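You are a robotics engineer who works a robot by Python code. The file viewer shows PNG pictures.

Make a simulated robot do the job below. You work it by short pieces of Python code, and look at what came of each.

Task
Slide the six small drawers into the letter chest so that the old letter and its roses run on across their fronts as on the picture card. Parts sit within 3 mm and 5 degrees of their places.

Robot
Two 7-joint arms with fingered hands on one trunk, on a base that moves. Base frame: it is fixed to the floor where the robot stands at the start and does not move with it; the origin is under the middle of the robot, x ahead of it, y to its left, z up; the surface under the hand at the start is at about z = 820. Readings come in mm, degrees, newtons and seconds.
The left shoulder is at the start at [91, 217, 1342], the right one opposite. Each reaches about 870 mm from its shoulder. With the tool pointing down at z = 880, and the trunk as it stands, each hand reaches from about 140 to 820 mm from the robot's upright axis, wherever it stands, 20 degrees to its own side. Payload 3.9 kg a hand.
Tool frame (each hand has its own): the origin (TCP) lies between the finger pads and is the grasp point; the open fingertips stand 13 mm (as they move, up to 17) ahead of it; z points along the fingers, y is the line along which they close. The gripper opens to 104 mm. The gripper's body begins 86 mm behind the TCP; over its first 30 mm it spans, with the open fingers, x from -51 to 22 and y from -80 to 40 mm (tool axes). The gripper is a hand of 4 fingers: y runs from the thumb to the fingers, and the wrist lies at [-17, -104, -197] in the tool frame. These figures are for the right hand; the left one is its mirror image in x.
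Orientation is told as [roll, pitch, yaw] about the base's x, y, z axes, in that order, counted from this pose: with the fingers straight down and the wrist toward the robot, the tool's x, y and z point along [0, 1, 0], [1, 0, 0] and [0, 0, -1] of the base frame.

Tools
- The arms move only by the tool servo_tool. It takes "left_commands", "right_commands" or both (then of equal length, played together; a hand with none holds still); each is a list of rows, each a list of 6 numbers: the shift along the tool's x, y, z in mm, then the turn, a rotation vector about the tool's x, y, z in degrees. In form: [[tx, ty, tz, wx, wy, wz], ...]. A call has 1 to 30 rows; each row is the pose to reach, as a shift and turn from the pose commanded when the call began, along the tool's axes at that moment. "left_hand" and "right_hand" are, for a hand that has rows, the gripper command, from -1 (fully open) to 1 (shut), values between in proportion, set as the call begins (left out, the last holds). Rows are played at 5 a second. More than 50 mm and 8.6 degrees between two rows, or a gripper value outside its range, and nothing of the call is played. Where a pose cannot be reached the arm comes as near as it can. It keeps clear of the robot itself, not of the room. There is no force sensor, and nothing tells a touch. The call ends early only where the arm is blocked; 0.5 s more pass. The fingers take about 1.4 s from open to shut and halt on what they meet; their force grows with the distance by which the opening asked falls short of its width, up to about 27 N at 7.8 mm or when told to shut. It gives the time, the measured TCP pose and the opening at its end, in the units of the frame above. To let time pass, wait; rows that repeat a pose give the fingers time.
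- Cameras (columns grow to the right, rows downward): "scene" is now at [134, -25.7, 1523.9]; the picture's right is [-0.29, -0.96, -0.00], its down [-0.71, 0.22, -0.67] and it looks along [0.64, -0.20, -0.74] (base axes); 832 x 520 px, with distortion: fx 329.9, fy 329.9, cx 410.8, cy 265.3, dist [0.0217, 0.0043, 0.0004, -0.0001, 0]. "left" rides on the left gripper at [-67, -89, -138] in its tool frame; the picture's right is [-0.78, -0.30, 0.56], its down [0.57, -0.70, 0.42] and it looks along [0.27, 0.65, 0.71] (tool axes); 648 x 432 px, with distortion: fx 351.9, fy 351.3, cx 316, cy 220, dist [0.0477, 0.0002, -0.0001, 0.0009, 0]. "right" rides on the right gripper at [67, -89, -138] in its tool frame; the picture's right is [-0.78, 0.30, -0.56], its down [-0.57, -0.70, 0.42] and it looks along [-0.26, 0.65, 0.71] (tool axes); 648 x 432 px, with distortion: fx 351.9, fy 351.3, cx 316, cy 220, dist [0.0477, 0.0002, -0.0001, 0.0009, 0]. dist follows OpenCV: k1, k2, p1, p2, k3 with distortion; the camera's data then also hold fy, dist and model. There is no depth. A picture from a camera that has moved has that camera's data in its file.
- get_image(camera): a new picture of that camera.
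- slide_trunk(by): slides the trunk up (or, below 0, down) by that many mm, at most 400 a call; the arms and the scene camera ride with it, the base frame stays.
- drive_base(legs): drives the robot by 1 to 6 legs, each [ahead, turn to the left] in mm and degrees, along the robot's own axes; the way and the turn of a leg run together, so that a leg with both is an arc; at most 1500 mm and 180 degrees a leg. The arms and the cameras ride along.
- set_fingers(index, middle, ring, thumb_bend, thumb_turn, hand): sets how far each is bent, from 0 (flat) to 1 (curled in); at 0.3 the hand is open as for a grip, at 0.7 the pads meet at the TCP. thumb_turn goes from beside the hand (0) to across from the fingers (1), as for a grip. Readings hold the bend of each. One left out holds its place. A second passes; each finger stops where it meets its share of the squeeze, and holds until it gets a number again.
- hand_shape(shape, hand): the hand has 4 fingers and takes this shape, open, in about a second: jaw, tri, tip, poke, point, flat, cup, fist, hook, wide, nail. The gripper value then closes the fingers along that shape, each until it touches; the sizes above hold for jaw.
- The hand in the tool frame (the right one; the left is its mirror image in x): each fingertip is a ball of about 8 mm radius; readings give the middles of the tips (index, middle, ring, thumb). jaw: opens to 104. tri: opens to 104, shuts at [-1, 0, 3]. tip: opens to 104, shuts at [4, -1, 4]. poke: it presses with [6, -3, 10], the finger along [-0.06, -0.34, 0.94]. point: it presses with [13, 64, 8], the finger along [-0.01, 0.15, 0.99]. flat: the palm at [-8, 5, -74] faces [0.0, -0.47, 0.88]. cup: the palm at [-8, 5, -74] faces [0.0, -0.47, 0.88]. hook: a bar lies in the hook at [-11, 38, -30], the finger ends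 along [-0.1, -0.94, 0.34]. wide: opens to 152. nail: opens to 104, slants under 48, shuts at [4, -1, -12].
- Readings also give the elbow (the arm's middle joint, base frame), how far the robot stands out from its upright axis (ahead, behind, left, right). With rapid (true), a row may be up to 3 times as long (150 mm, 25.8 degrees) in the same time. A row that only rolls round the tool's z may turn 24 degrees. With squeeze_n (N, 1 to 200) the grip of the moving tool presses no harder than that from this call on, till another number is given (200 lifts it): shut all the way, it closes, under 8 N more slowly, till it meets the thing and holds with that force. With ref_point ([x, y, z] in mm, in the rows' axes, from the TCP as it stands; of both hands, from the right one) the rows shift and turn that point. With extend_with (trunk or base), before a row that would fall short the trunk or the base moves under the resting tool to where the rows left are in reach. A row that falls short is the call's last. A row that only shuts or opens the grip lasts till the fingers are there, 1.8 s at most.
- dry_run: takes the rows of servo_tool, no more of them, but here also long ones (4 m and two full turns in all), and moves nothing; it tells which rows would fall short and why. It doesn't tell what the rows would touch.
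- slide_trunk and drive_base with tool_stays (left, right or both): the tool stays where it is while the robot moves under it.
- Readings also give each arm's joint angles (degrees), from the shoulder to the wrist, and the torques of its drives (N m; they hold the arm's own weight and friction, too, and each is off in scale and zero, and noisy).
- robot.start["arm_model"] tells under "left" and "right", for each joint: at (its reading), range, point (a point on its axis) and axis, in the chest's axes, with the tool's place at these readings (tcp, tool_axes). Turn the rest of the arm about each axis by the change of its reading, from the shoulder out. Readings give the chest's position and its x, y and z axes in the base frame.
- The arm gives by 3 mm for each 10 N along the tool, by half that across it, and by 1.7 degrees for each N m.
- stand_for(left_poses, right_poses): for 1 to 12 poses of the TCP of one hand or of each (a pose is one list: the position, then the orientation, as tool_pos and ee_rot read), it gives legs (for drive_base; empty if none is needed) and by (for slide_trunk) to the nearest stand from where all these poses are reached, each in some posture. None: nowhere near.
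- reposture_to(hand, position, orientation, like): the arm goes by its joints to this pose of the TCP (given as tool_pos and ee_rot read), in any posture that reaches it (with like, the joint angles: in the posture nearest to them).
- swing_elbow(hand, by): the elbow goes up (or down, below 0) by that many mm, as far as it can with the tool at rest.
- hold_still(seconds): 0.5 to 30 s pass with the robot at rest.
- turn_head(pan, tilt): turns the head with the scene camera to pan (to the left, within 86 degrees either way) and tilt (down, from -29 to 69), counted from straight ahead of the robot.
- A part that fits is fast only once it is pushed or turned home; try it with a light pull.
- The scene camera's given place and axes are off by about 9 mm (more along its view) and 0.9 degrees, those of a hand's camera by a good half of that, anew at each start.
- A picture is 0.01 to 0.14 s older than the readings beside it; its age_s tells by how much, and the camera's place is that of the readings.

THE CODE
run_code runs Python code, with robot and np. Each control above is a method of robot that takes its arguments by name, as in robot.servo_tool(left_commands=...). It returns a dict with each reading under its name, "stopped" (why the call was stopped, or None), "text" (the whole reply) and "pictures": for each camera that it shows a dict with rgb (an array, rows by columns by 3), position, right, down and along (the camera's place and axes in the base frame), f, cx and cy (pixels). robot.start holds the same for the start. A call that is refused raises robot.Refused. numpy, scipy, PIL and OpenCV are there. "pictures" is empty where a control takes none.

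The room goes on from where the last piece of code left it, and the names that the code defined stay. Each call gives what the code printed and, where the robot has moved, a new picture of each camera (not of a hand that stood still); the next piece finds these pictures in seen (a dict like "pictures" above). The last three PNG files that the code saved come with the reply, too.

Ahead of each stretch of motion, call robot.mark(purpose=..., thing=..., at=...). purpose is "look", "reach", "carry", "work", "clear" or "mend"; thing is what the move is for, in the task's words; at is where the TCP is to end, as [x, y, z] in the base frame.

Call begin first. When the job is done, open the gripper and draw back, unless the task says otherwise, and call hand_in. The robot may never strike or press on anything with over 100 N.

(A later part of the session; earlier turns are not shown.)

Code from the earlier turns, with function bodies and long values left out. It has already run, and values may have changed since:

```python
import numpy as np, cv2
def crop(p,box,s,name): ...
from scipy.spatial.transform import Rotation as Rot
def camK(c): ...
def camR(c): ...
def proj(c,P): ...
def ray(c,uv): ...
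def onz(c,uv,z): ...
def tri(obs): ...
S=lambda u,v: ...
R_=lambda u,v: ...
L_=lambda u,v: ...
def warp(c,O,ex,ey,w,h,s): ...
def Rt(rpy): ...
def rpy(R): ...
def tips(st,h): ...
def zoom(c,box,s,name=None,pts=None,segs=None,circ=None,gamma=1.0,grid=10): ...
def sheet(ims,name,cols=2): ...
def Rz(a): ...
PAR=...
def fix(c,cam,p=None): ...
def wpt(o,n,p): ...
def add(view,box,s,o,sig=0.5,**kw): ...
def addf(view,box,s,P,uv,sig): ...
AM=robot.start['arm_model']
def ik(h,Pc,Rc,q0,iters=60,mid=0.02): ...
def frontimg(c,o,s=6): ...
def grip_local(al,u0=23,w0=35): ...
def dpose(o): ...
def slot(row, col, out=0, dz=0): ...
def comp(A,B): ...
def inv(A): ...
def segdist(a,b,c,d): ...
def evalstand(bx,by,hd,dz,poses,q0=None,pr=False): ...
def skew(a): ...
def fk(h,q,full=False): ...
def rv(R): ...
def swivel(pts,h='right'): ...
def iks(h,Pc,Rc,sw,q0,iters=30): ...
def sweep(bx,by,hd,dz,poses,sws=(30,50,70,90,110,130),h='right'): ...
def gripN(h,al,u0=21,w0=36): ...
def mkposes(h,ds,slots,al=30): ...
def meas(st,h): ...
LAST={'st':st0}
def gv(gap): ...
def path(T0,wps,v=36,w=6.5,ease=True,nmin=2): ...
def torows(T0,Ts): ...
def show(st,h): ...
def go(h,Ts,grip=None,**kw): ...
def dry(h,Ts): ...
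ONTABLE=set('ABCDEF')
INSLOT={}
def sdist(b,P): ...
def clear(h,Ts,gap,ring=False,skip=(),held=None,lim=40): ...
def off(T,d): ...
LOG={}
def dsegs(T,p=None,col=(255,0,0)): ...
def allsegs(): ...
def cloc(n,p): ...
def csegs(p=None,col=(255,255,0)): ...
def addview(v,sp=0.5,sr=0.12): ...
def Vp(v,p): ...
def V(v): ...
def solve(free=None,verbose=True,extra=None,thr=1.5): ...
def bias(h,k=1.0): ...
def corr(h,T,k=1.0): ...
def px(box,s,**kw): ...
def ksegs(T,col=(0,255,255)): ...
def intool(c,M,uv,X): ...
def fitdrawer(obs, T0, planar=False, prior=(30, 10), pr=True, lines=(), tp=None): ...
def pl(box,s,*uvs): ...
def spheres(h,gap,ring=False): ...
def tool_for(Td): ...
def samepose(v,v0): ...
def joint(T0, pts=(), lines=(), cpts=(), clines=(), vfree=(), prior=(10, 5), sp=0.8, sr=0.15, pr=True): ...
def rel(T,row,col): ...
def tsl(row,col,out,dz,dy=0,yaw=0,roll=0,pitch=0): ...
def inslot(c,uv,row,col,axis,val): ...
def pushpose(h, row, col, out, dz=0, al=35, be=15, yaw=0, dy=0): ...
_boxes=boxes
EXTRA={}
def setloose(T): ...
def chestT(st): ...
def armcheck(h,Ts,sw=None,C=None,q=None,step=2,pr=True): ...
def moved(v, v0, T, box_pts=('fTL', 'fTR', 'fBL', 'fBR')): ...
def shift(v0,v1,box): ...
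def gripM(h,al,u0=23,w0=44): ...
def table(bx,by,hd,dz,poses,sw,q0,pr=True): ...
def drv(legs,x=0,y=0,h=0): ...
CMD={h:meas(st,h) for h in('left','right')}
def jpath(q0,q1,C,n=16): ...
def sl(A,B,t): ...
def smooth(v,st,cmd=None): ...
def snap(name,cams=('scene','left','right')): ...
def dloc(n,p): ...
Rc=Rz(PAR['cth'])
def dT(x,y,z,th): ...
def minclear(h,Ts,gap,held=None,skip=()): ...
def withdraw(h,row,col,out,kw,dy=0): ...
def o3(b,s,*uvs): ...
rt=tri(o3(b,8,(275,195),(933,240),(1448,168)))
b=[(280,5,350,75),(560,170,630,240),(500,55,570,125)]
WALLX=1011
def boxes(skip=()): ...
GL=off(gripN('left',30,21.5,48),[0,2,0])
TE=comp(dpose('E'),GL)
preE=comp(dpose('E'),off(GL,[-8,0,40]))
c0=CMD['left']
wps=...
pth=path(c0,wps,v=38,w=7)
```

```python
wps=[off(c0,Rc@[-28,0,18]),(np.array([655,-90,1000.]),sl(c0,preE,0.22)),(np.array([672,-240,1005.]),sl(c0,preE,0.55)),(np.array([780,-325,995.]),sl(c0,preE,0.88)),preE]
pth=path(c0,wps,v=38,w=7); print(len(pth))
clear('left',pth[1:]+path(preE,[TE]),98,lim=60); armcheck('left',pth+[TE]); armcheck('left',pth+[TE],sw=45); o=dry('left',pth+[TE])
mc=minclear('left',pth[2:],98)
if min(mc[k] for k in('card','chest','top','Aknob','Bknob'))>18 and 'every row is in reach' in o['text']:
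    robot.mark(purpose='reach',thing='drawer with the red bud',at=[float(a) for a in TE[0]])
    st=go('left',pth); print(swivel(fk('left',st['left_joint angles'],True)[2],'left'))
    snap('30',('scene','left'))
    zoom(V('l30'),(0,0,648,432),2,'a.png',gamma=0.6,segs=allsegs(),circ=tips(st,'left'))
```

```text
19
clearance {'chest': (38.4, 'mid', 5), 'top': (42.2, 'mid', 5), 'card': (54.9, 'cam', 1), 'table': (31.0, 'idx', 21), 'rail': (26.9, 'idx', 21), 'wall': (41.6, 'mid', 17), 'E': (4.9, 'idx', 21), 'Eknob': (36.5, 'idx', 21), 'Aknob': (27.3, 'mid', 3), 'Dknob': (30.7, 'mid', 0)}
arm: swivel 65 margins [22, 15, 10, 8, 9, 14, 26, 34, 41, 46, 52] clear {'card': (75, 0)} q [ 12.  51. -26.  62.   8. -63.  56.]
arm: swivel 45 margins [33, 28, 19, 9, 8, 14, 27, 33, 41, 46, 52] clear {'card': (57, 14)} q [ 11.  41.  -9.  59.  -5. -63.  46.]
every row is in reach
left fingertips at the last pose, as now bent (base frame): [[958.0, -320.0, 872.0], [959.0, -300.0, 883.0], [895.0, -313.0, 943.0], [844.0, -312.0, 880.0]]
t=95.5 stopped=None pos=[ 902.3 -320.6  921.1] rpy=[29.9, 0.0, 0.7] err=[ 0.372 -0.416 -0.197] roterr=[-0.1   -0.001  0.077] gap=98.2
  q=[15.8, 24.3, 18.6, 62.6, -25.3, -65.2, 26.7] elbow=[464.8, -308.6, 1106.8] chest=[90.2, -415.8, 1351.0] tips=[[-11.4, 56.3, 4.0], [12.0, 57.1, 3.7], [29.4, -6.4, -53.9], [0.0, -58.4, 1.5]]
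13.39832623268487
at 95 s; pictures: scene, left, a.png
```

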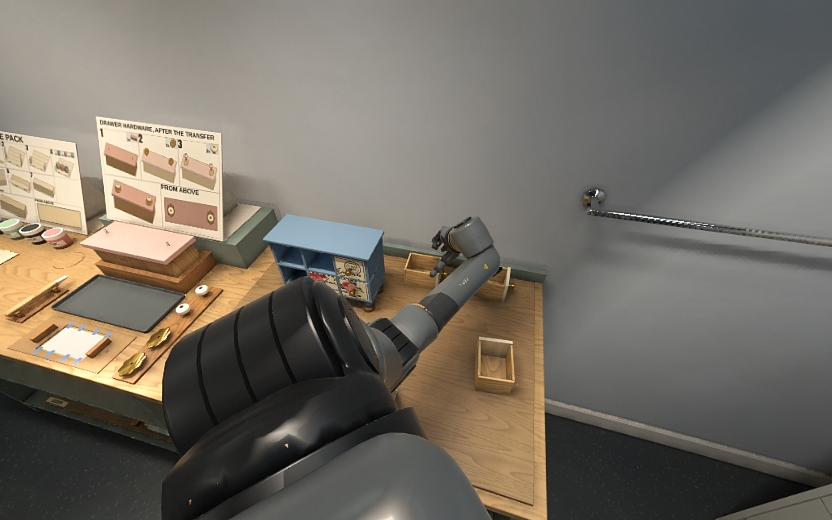

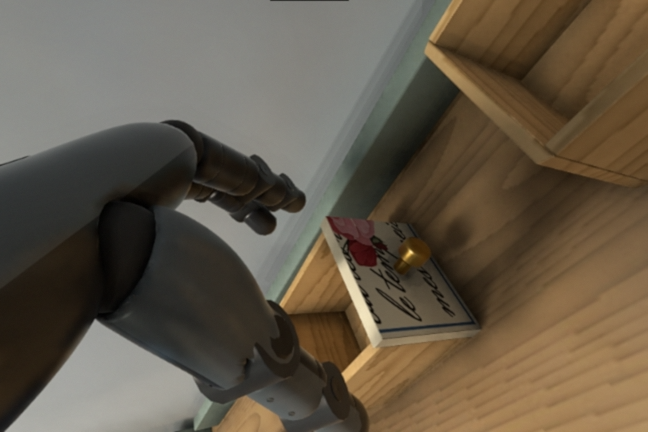

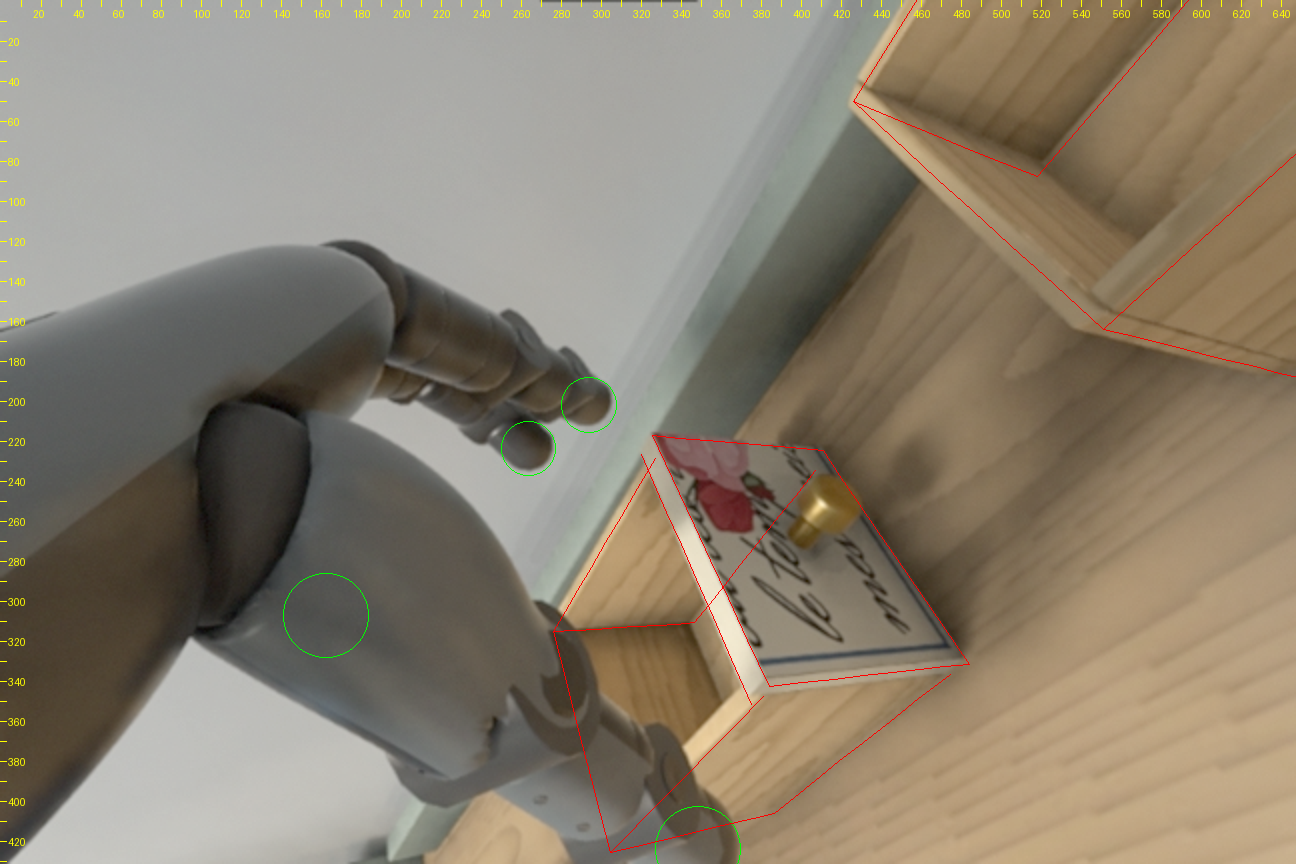

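```python
st=robot.swing_elbow(hand='left',by=70); LAST['st']=st; show(st,'left'); print(swivel(fk('left',st['left_joint angles'],True)[2],'left'))
print('card base',shift('s29','s30',(380,378,408,404)))
armcheck('left',[CMD['left'],TE],step=1)
st=go('left',path(CMD['left'],[off(TE,[0.8,0,0])],v=17))
snap('31',('left',)); cc=moved('l31','l30',dpose('E')); print('match',cc)
print('in drawer frame',(tips(st,'left')-dpose('E')[0])@dpose('E')[1])
if cc>0.6:
    st=go('left',[CMD['left']]*3,grip=1,squeeze_n=15)
    snap('32',('left','scene'))
    print('in drawer frame',(tips(st,'left')-dpose('E')[0])@dpose('E')[1], st['left_bend'])
    zoom(V('l32'),(210,180,460,432),4.5,'a.png',gamma=0.5)
```

```text
t=97.0 stopped=None pos=[ 902.3 -321.1  921.4] rpy=[30.2, 0.0, 0.9] err=[ 0.372 -0.916  0.103] roterr=[0.2   0.003 0.277] gap=98.2
  q=[11.1, 54.0, -22.1, 69.3, 9.4, -69.6, 53.3] elbow=[518.8, -215.6, 1175.8] chest=[89.6, -415.9, 1350.5] tips=[[-11.4, 56.3, 4.0], [12.0, 57.1, 3.7], [29.4, -6.4, -53.9], [0.0, -58.4, 1.5]]
64.19661094060397
card base [6.205 9.039]
arm: swivel 64 margins [46, 52] clear {} q [ 13.  51. -25.  61.   8. -63.  56.]
t=98.4 stopped=None pos=[ 902.3 -312.9  880.6] rpy=[30.1, 0.0, 0.7] err=[-0.341 -0.715 -0.697] roterr=[0.1   0.001 0.077] gap=98.2
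  q=[12.4, 50.7, -24.5, 61.3, 7.1, -63.6, 55.1] elbow=[516.1, -231.1, 1168.9] chest=[89.6, -415.8, 1350.6] tips=[[-11.4, 56.3, 4.0], [12.0, 57.1, 3.7], [29.4, -6.4, -53.9], [0.0, -58.4, 1.5]]
match 0.8953534364700317
in drawer frame [[ 12.999 -54.761  38.125]
 [ 33.094 -55.534  50.12 ]
 [ 19.175   7.947 108.679]
 [ 21.453  59.95   46.005]]
t=99.7 stopped=None pos=[ 902.3 -312.7  880.4] rpy=[30.1, 0.0, 0.7] err=[-0.341 -0.515 -0.897] roterr=[0.1   0.001 0.077] gap=90.1
  q=[12.4, 50.7, -24.5, 61.2, 7.1, -63.5, 55.1] elbow=[516.1, -231.1, 1168.9] chest=[89.5, -415.7, 1350.6] tips=[[-12.0, 54.5, 4.1], [11.2, 44.1, 4.4], [29.4, -6.4, -53.9], [0.2, -56.2, 2.5]]
in drawer frame [[ 12.728 -52.964  37.537]
 [ 32.936 -42.537  48.913]
 [ 19.375   7.945 108.479]
 [ 22.331  57.749  45.04 ]] [0.33, 0.42, 0.95, 0.32, 0.98]
at 100 s; pictures: scene, left, a.png
```

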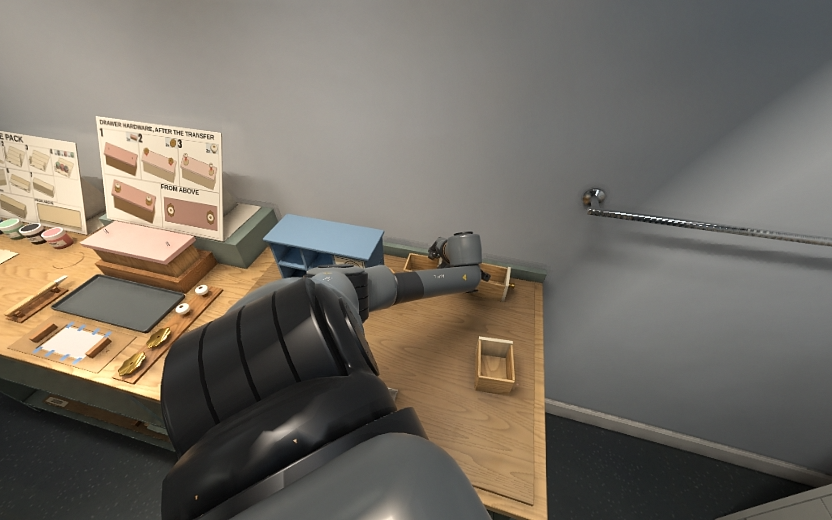

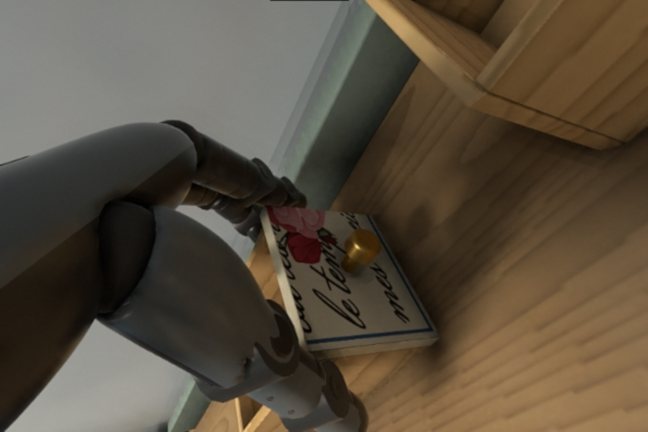

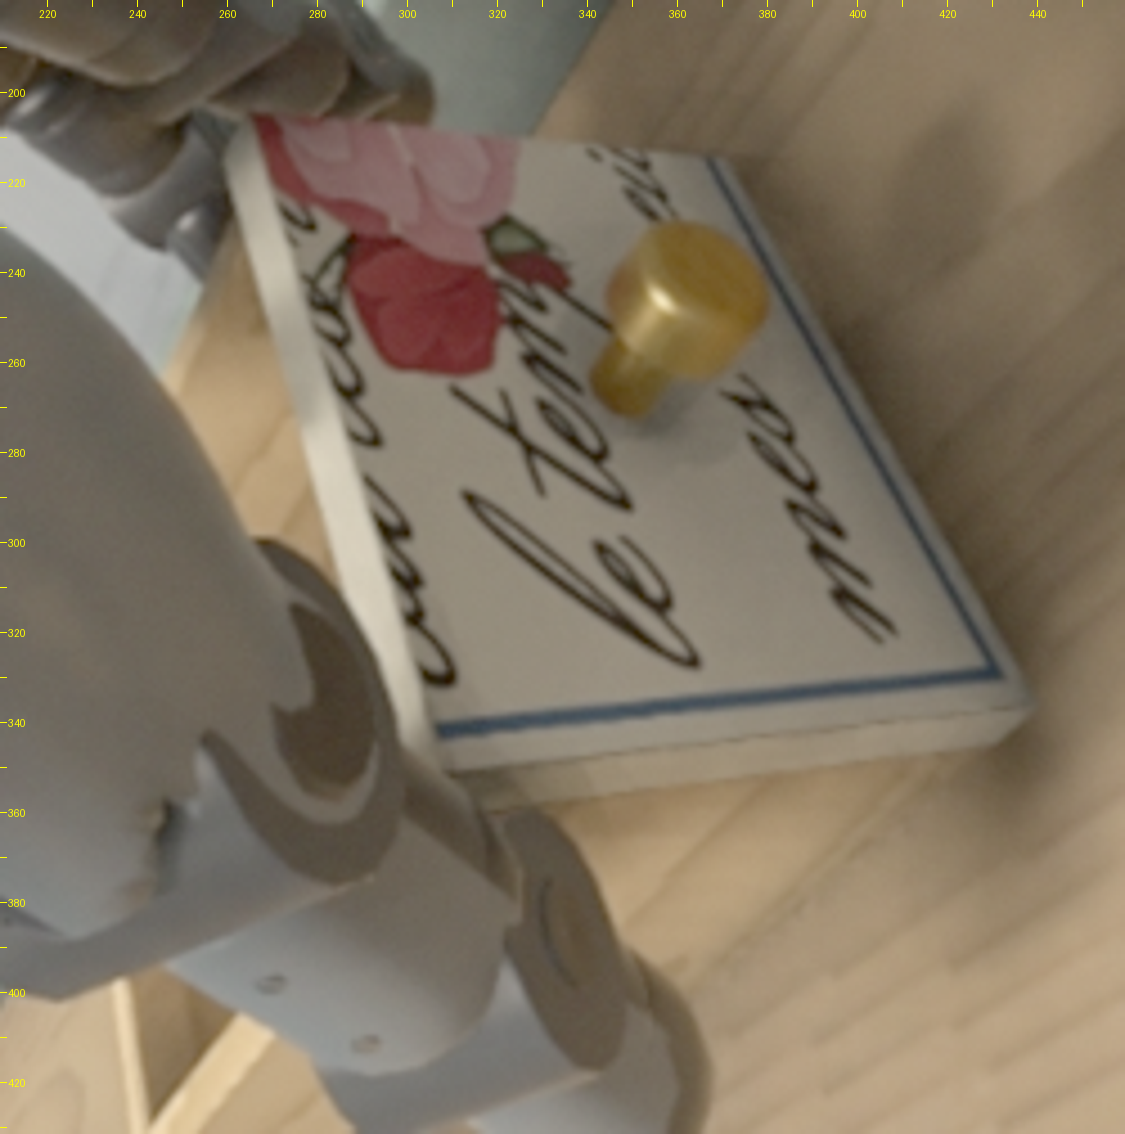

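```python
st=go('left',[CMD['left']]*5,grip=1,squeeze_n=15)
snap('33',('left','scene'))
print('in drawer frame',(tips(st,'left')-dpose('E')[0])@dpose('E')[1], st['left_bend'])
zoom(V('l33'),(210,180,460,432),4.5,'a.png',gamma=0.5)
sheet([zoom(V(v),(370,370,420,415),8,gamma=0.6) for v in('s26','s29','s33')],'b.png',3)
```

```text
t=100.8 stopped=None pos=[ 902.5 -312.7  880.7] rpy=[30.1, -0.1, 0.7] err=[-0.141 -0.515 -0.597] roterr=[ 0.101 -0.099  0.077] gap=85.4
  q=[12.4, 50.7, -24.5, 61.3, 6.9, -63.5, 55.2] elbow=[516.1, -231.1, 1168.9] chest=[89.5, -415.7, 1350.6] tips=[[-11.0, 48.8, 6.1], [11.1, 42.9, 4.6], [30.5, -5.0, -63.5], [0.4, -45.5, 4.4]]
in drawer frame [[ 14.586 -47.48   36.694]
 [ 32.946 -41.534  49.065]
 [ 15.512   6.462 117.627]
 [ 23.469  46.844  43.717]] [0.37, 0.43, 1.0, 0.37, 0.99]
at 101 s; pictures: scene, left, a.png, b.png
```

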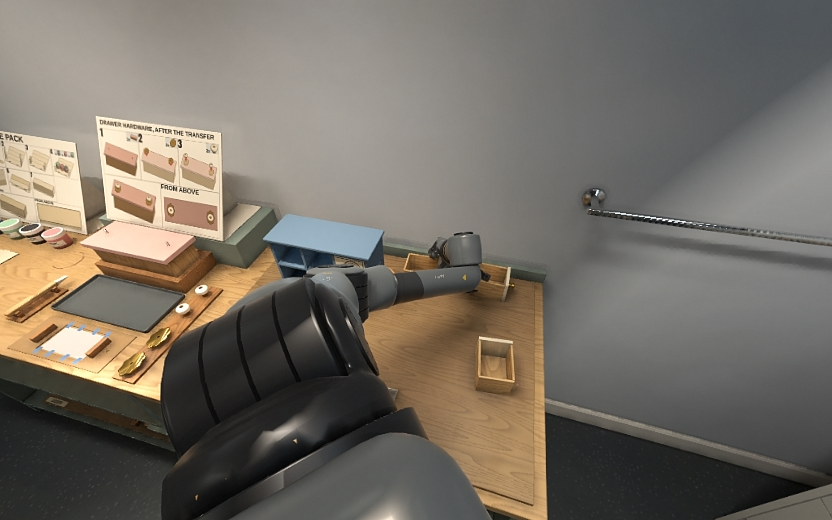

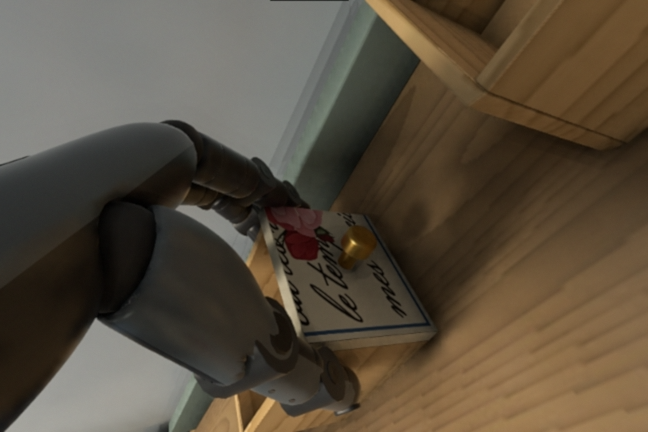

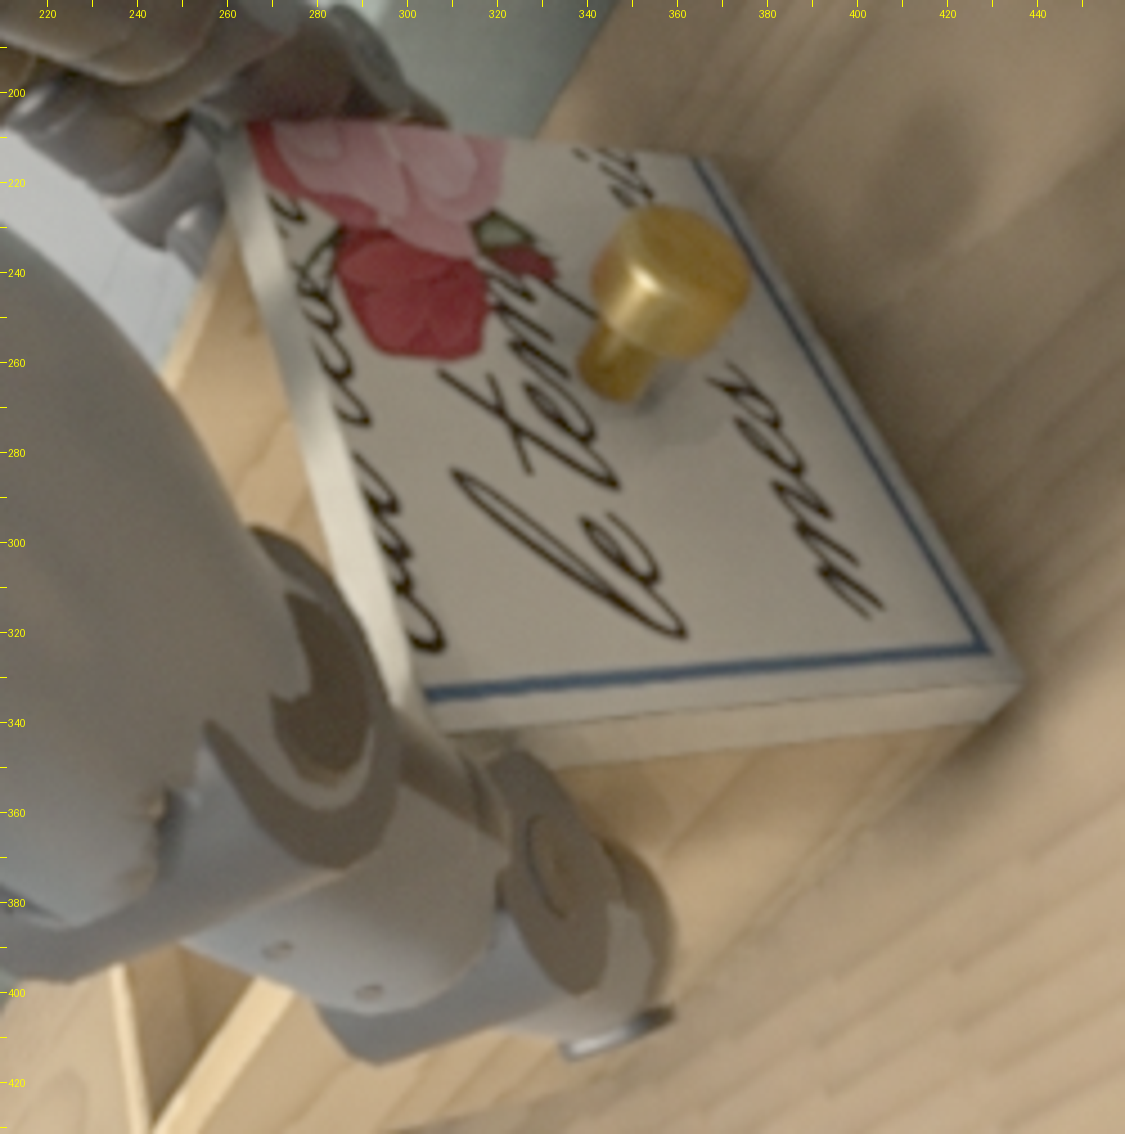

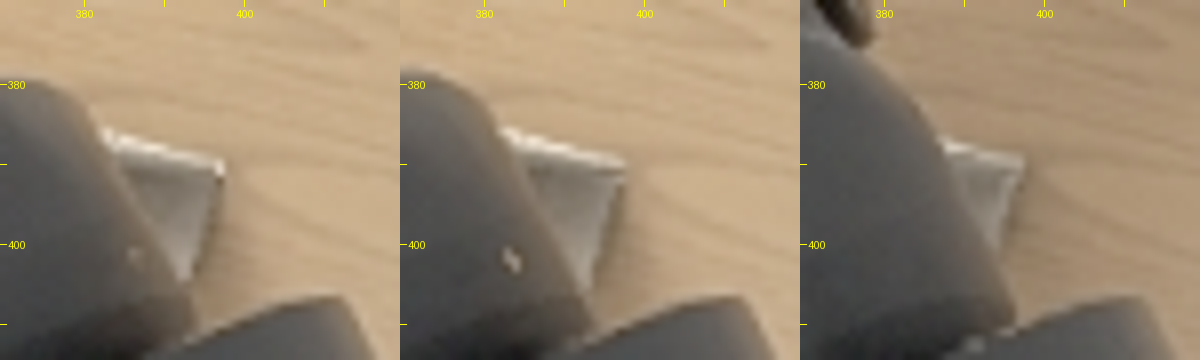

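```python
HELD=comp(inv(CMD['left']),dpose('E'))
robot.mark(purpose='carry',thing='drawer with the red bud',at=[float(a) for a in tsl(0,0,44.5,0.5)[0]])
st=go('left',path(CMD['left'],[off(CMD['left'],[-2,-1,20])],v=12))
snap('34',('left',))
zoom(V('l34'),(210,180,460,432),4.5,'a.png',gamma=0.5)
```

```text
t=102.0 stopped=None pos=[ 900.6 -313.3  902.2] rpy=[30.0, 0.1, 0.7] err=[-0.041 -0.115  0.903] roterr=[-0.001  0.1    0.077] gap=84.8
  q=[10.6, 52.5, -22.4, 66.3, 8.1, -66.6, 54.0] elbow=[512.1, -219.4, 1175.4] chest=[89.8, -415.7, 1350.5] tips=[[-10.4, 48.5, 5.0], [11.1, 42.9, 4.6], [30.5, -5.0, -64.5], [0.4, -45.5, 4.4]]
at 102 s; pictures: scene, left, a.png
```

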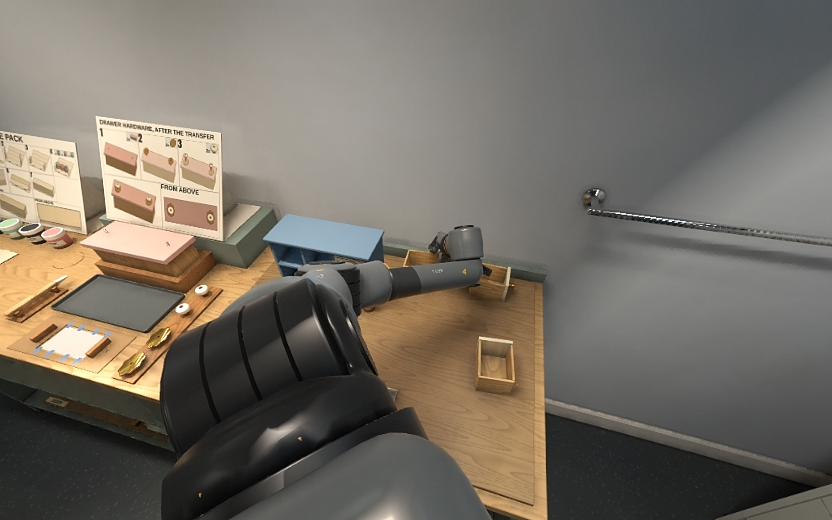

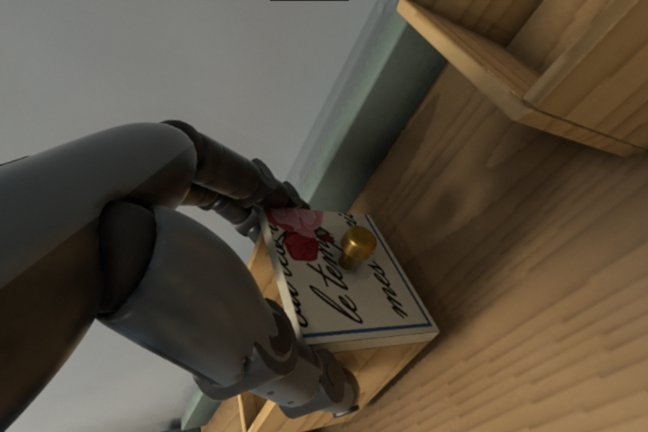

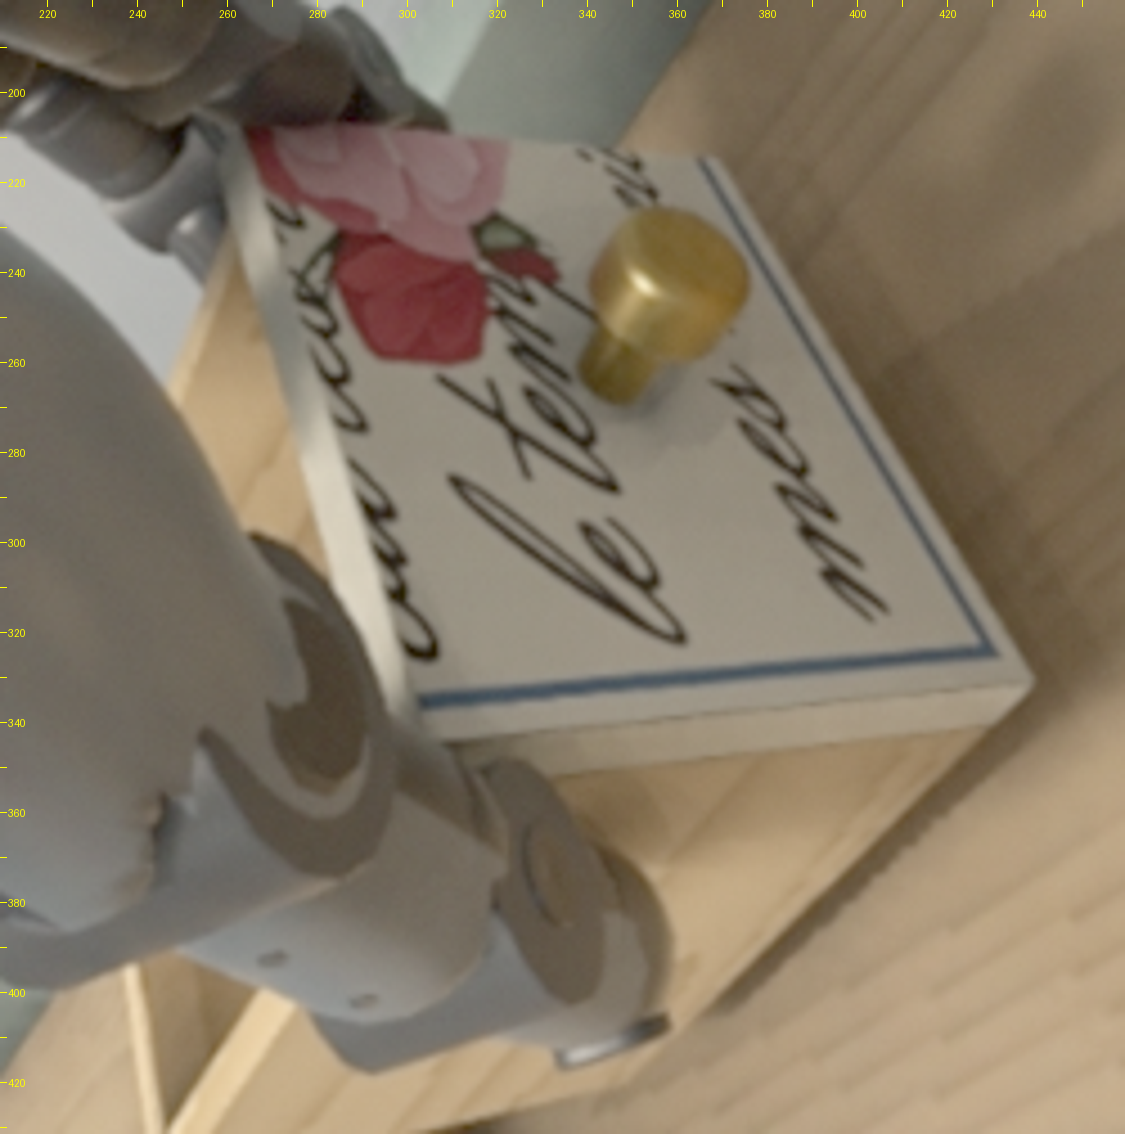

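```python
b=(210,180)
d34=px(b,4.5,fTR=(243,127),gTR=(218,175),fBR=(720,158),fBL=(1035,680),gBL=(992,726),bBL=(630,1083))
ln34=lambda v:[(v,'fBL','fTL',pl(b,4.5,(460,742))),(v,'bTL','bTR',pl(b,4.5,(124,970),(148,1130))),(v,'bBL','bTL',pl(b,4.5,(450,1128)))]
T34=joint(comp(CMD['left'],HELD),pts=[('l34',d34)],lines=ln34('l34')); print(T34[0],Rot.from_matrix(T34[1]).as_euler('xyz',degrees=True))
lastpth=pth
def track(h,Ts,q0,C,wl=0.0,kc=0.0,sub=4):
    lo,hi=np.array(AM[h]['range']).T; cen=(lo+hi)/2; hw=(hi-lo)/2; q=np.array(q0,float); out=[]
    prev=comp(C,fk(h,q))
    for T in Ts:
        for t in np.arange(1,sub+1)/sub:
            Pc,Rc_=comp(inv(C),(prev[0]+t*(T[0]-prev[0]),Rot.from_rotvec(t*rv(T[1]@prev[1].T)).as_matrix()@prev[1]))
            for it in range(2):
                P,RR,pts,axs=fk(h,q,True); e=np.r_[Pc-P,rv(Rc_@RR.T)*200]; J=np.vstack([np.cross(axs,P-pts).T,axs.T*200])
                z=(q-cen)/hw; Wi=np.diag(1/(1+wl*z**2/(1.02-z**2).clip(0.02)))
                Jp=Wi@J.T@np.linalg.inv(J@Wi@J.T+10*np.eye(6))
                q=q+np.degrees(Jp@e+(np.eye(7)-Jp@J)@(-kc*z**3))
        prev=T; out.append((q.copy(),fk(h,q,True)[2]))
    return out
C=chestT(LOG['29'])
for wl,kc in((0,0),(0,0.02),(0,0.1),(1,0),(1,0.03)):
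    o=track('left',lastpth,LOG['29']['left_joint angles'],C,wl,kc); print(wl,kc,[round(swivel(p,'left')) for q,p in o][::2],np.round(o[-1][0]))
print(LOG['30']['left_joint angles'])
```

```text
sd [0.31  0.496 0.42  0.394 0.345 0.179] views [] 
  res [-0.9 -1.5  0.6 -0.9 -1.3  0.9 -0.   0.5  0.  -0.4 -1.1  0.7  0.4 -1.9 -1.8  0.1]
[ 901.179 -332.762  853.445] [ 0.787  1.24  92.701]
0 0 [65, 66, 62, 47, 27, 9, -1, -3, -2, -2] [ 21.  16.  32.  61. -37. -61.  19.]
0 0.02 [64, 61, 54, 40, 21, 5, -2, -3, -2, -1] [ 21.  17.  32.  61. -36. -61.  20.]
0 0.1 [59, 51, 42, 31, 19, 11, 8, 9, 9, 9] [ 17.  22.  22.  62. -28. -64.  25.]
1 0 [64, 61, 56, 46, 30, 16, 7, 4, 4, 4] [ 19.  19.  27.  61. -33. -62.  22.]
1 0.03 [61, 52, 42, 30, 18, 10, 5, 4, 5, 5] [ 18.  20.  26.  62. -32. -63.  22.]
[15.8, 24.3, 18.6, 62.6, -25.3, -65.2, 26.7]
at 102 s; pictures: none, as the robot has not moved
```

```python
def armsim(h,Ts,q0=None,models=((0,0.0),(0,0.13)),pr=True):
    st=LAST['st']; C=chestT(st); B=boxes(); lo,hi=np.array(AM[h]['range']).T; worst=1e9
    for wl,kc in models:
        o=track(h,Ts,st[h+'_joint angles'] if q0 is None else q0,C,wl,kc,sub=3); cl=[]
        for q,p in o:
            W=p@C[1].T+C[0]; P=np.vstack([W[3]+np.linspace(0,1,15)[:,None]*(W[5]-W[3]),W[1]+np.linspace(0,1,8)[:,None]*(W[3]-W[1])]); rr=np.r_[np.linspace(56,44,15),np.full(8,56)]
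            cl.append(min((sdist(B[k],P)-rr).min() for k in('card','top','table','wall','bar')))
        worst=min(worst,min(cl))
        if pr: print('sw',[round(swivel(p,h)) for q,p in o][::2],'\n clear',[round(c) for c in cl][::2],round(min(cl)),'margin',round(min(np.minimum(q-lo,hi-q).min() for q,p in o)),np.round(o[-1][0]))
    return worst
HELD=comp(inv(CMD['left']),T34); ONTABLE.discard('E'); c0=CMD['left']
BY=-1.5
pre=tsl(0,0,108,2.6,BY)
wps=[dT(870,-345,915,88),dT(730,-340,950,62),dT(632,-220,952,30),dT(622,-70,940,6),dT(630,20,912,-1),pre]
pth=path(c0,wps,v=36,w=7); print(len(pth))
clear('left',pth,76,held=HELD,lim=50); armsim('left',pth+[tsl(0,0,44,1)]); dry('left',pth+[tsl(0,0,44,1)]);
```

```text
20
clearance {'chest': (9.6, 'held', 11), 'top': (20.7, 'held', 11), 'card': (41.0, 'cam', 14), 'table': (33.0, 'held', 0), 'Bknob': (19.8, 'held', 13), 'Aknob': (6.0, 'held', 13), 'Dknob': (2.1, 'held', 16)}
sw [65, 69, 77, 83, 91, 104, 113, 118, 121, 119, 106] 
 clear [101, 115, 136, 140, 123, 112, 111, 110, 123, 122, 93] 93 margin -20 [-42.  65.  -4.  34.  -8.  74.  10.]
sw [65, 69, 79, 82, 83, 96, 117, 118, 103, 90, 75] 
 clear [101, 117, 142, 139, 121, 112, 111, 110, 118, 104, 93] 93 margin -23 [-35.  56.  26.  27. -45.  80.  17.]
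every row is in reach
left fingertips at the last pose, as now bent (base frame): [[712.0, -16.0, 925.0], [730.0, -12.0, 938.0], [714.0, 38.0, 1005.0], [727.0, 78.0, 931.0]]
at 102 s; pictures: scene
```

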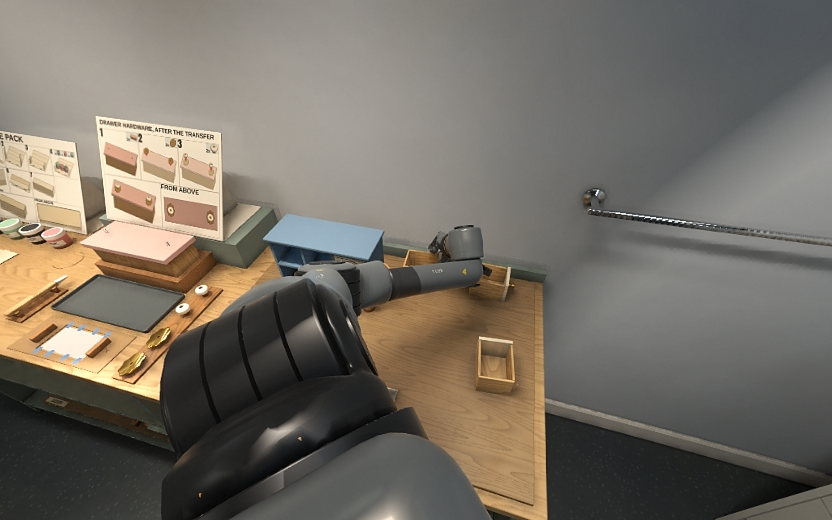

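```python
wps=[dT(870,-348,915,88),dT(722,-350,950,62),dT(612,-230,958,30),dT(600,-70,950,6),dT(610,25,925,-1),pre]
pth=path(c0,wps,v=36,w=7); print(len(pth))
clear('left',pth,76,held=HELD,lim=50); w_=armsim('left',pth+[tsl(0,0,44,1)]); o=dry('left',pth+[tsl(0,0,44,1)])
mc=minclear('left',pth[:-2],76,HELD)
if min(mc[k] for k in('card','chest','top','Aknob','Bknob','Dknob'))>12 and w_>25 and 'every row is in reach' in o['text']:
    st=go('left',pth); print(swivel(fk('left',st['left_joint angles'],True)[2],'left'))
    snap('35',('scene','left'))
    Th=comp(CMD['left'],HELD)
    zoom(V('l35'),(170,180,460,432),4.5,'a.png',gamma=0.45)
    zoom(V('l35'),(0,0,648,432),2,'b.png',gamma=0.5,segs=csegs()+dsegs(Th))
    sheet([zoom(V('s35'),(255,225,365,320),7,gamma=0.6),zoom(V('s35'),(255,225,365,320),7,gamma=0.6,segs=csegs()+dsegs(Th))],'c.png')
```

```text
22
clearance {'chest': (10.2, 'held', 21), 'top': (26.5, 'held', 12), 'card': (46.6, 'cam', 15), 'table': (32.3, 'held', 0), 'Bknob': (31.0, 'held', 14), 'Aknob': (19.7, 'held', 14), 'Dknob': (26.6, 'held', 17)}
sw [65, 68, 75, 81, 88, 99, 110, 115, 119, 120, 117, 104] 
 clear [101, 113, 132, 139, 126, 113, 112, 110, 112, 134, 120, 93] 93 margin -23 [-42.  65.  -2.  33. -10.  74.  11.]
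sw [64, 69, 77, 82, 82, 89, 109, 120, 108, 91, 81, 69] 
 clear [100, 115, 138, 141, 124, 113, 112, 110, 112, 124, 96, 93] 90 margin -26 [-33.  55.  33.  26. -54.  82.  18.]
every row is in reach
left fingertips at the last pose, as now bent (base frame): [[712.0, -16.0, 925.0], [730.0, -12.0, 938.0], [714.0, 38.0, 1005.0], [727.0, 78.0, 931.0]]
t=107.0 stopped=None pos=[657.2  33.2 936. ] rpy=[31.1, -0.9, -94.0] err=[-0.381  0.592 -0.375] roterr=[-0.147  0.178 -0.094] gap=83.6
  q=[-40.3, 35.5, 63.9, 69.3, 98.7, -86.7, -134.4] elbow=[306.6, -67.7, 1189.4] chest=[90.6, -416.0, 1350.8] tips=[[-10.5, 44.7, 6.1], [11.0, 40.9, 5.1], [30.5, -5.0, -64.5], [1.4, -47.4, 5.0]]
59.95089579881532
at 107 s; pictures: scene, left, a.png, b.png, c.png
```

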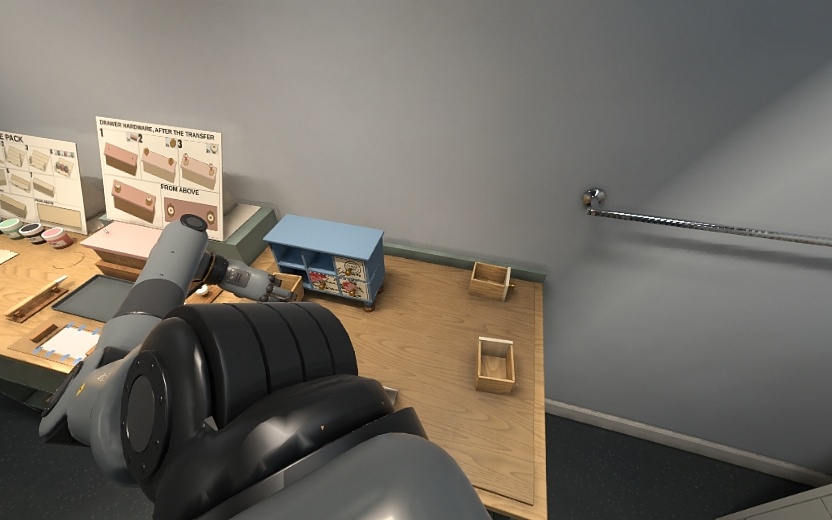

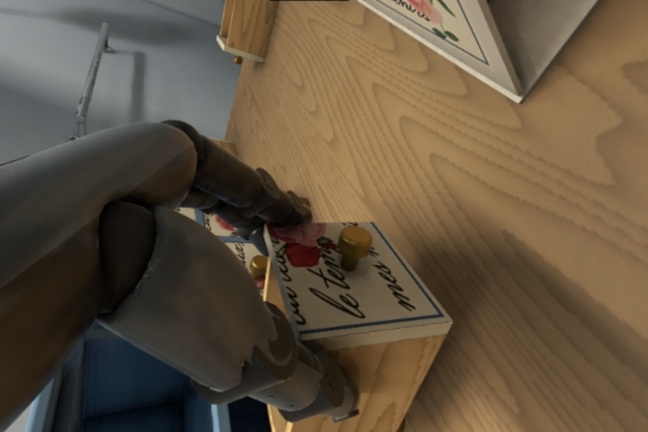

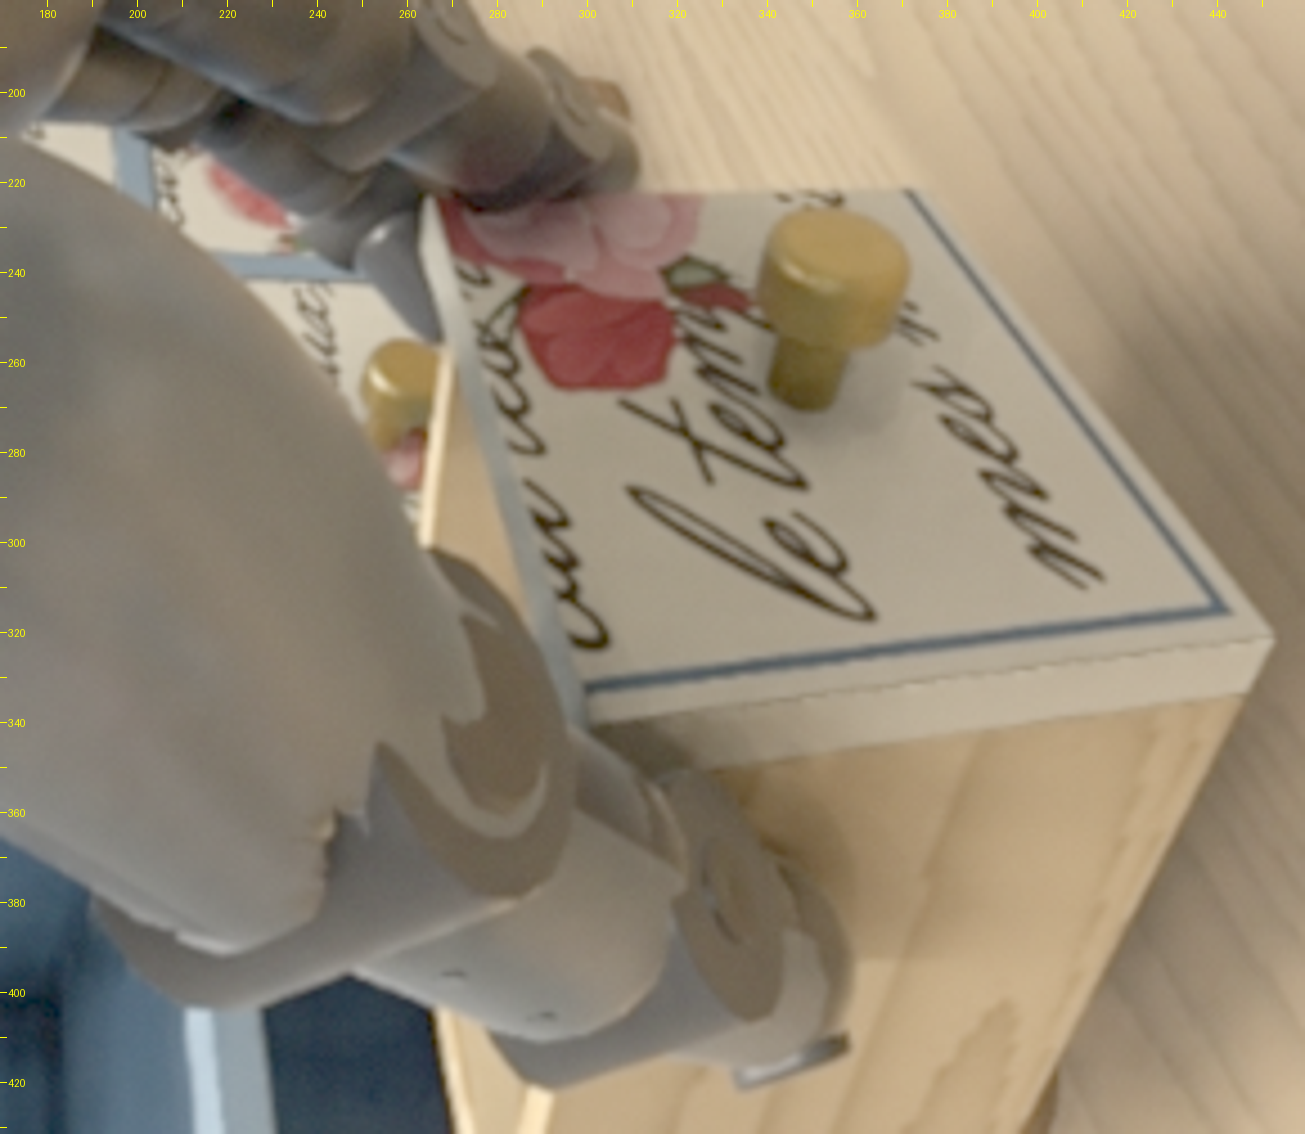

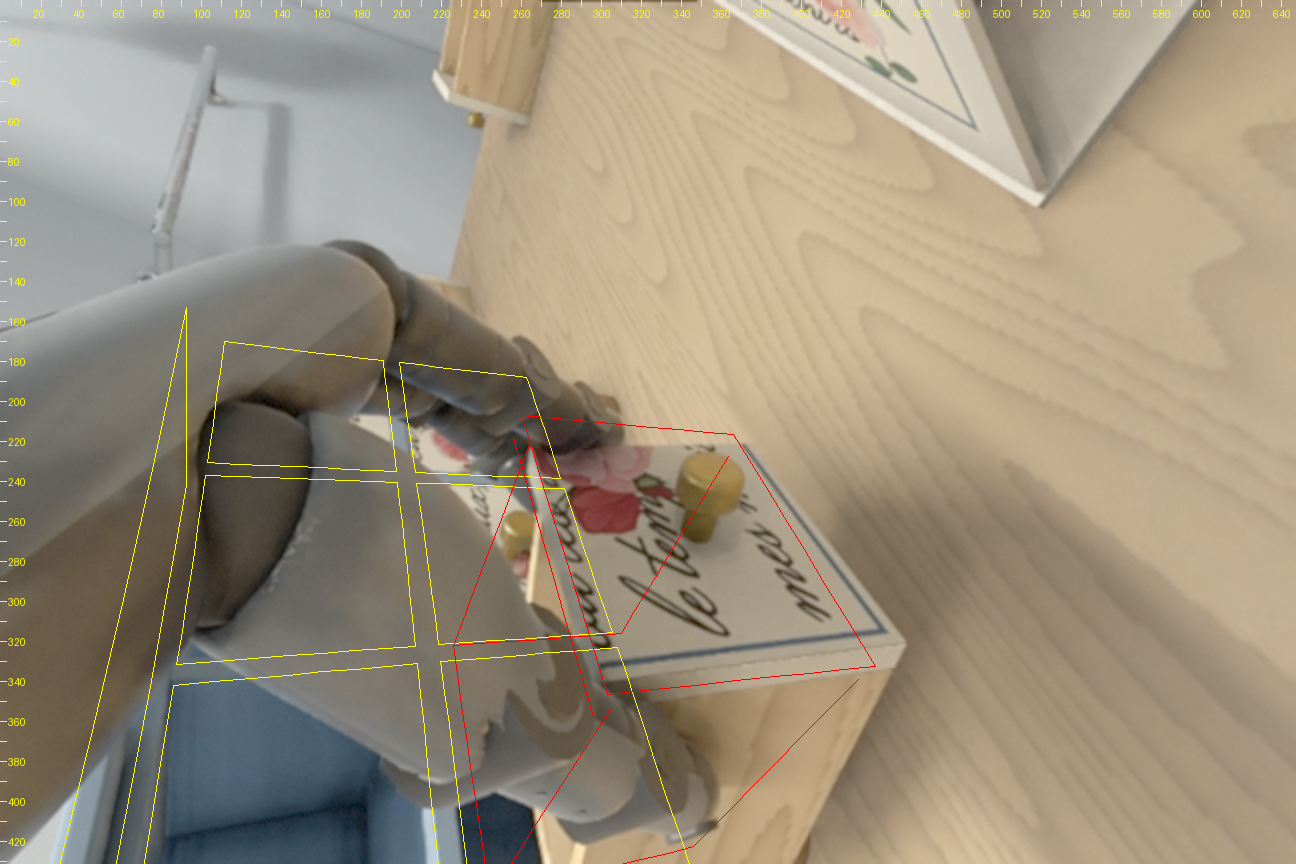

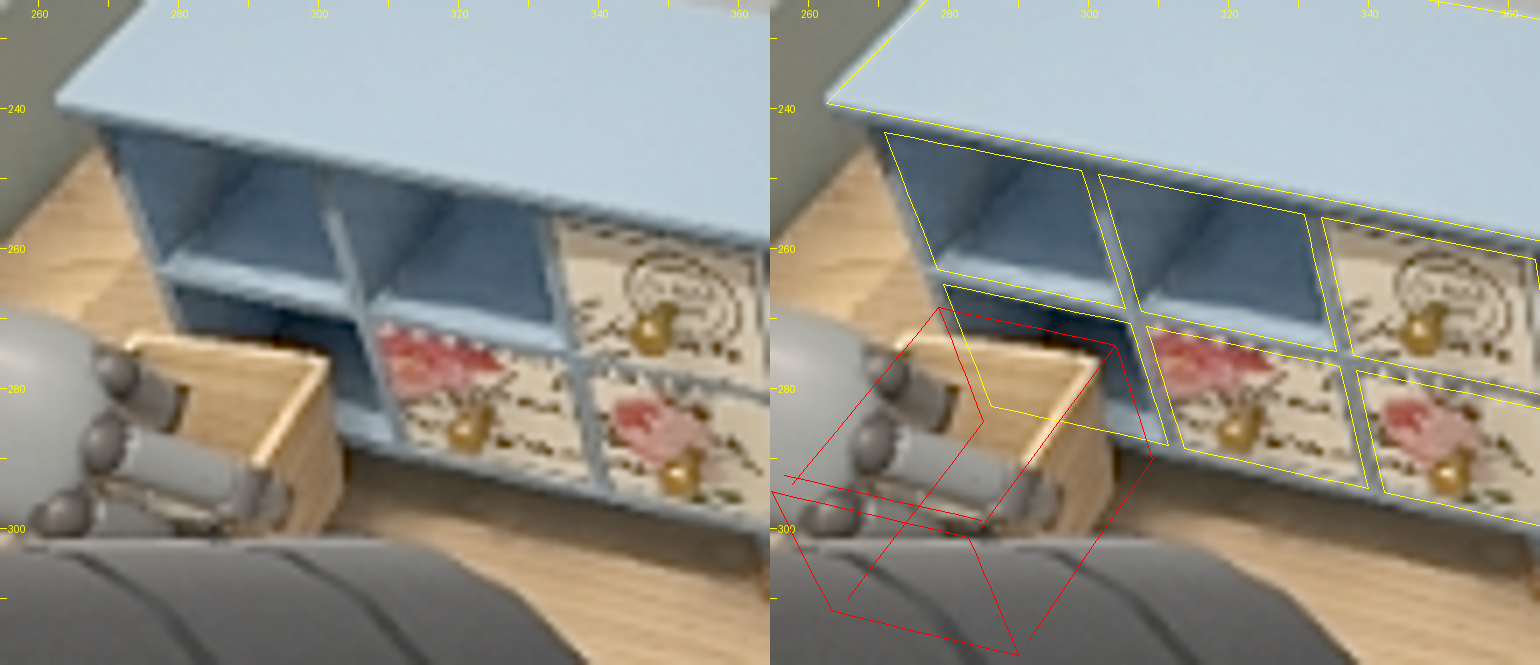

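```python
b=(170,180); bs=(255,225)
WB=PAR['Wb']/2; HB=PAR['Hb']
a35=dict(pts=[('l35',px(b,4.5,fTR=(437,192),fBR=(917,187),fBL=(1274,637),gBL=(1249,690))),('s35',px(bs,7,bTL=(132,336),bTR=(330,358),bBR=(344,478)))],
 lines=[('l35','fBL','fTL',pl(b,4.5,(600,723))),('l35',(8,WB,0),'bBL',pl(b,4.5,(1180,820),(1030,1120))),('l35','bTL','bTR',pl(b,4.5,(433,1015),(456,1130))),
 ('l35',(8,-WB,HB),'bTR',pl(b,4.5,(443,350),(420,540))),('l35',(8,WB,HB),'bTL',pl(b,4.5,(552,1100),(545,1130)))],
 clines=[('l35','o00TL','o00TR',pl(b,4.5,(262,1015),(274,1130))),('l35','o10BL','o10BR',pl(b,4.5,(212,1015),(224,1130))),('l35','o02TL','o02BL',pl(b,4.5,(260,254))),('l35','o01TR','o01BR',pl(b,4.5,(300,280)))])
T35=joint(Th,**a35,vfree=['l35'],sp=1.0,prior=(20,20)); rel(T35,0,0)
print((tips(st,'left')-T35[0])@T35[1], st['left_bend'])
zoom(V('l35'),(170,180,460,432),4.5,'a.png',gamma=0.45,segs=csegs()+dsegs(T35),circ=tips(st,'left'))
```

```text
sd [0.651 0.653 0.596 0.275 0.324 0.267] views [-0.03   0.012 -0.019  0.241  0.211  0.1  ] 
  res [-1.6  0.8  0.8  0.6  1.1 -0.6  0.   0.2  0.4 -0.1 -0.6  0.1  0.1  0.7 -0.1 -0.3 -1.  -0.3 -0.1  0.6 -0.4 -0.2 -0.3 -1.1 -1.5  1.   1.1 -0.1  0. ]
front [-113.255    0.781    0.166] rear [-17.823  17.776 -13.035] rpy [ 3.977  7.755 10.098]
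[[  2.028 -45.139  44.267]
 [ 18.586 -44.055  58.492]
 [  0.533  10.486 121.978]
 [ 29.992  43.359  47.639]] [0.37, 0.45, 1.0, 0.37, 0.99]
at 107 s; pictures: a.png
```

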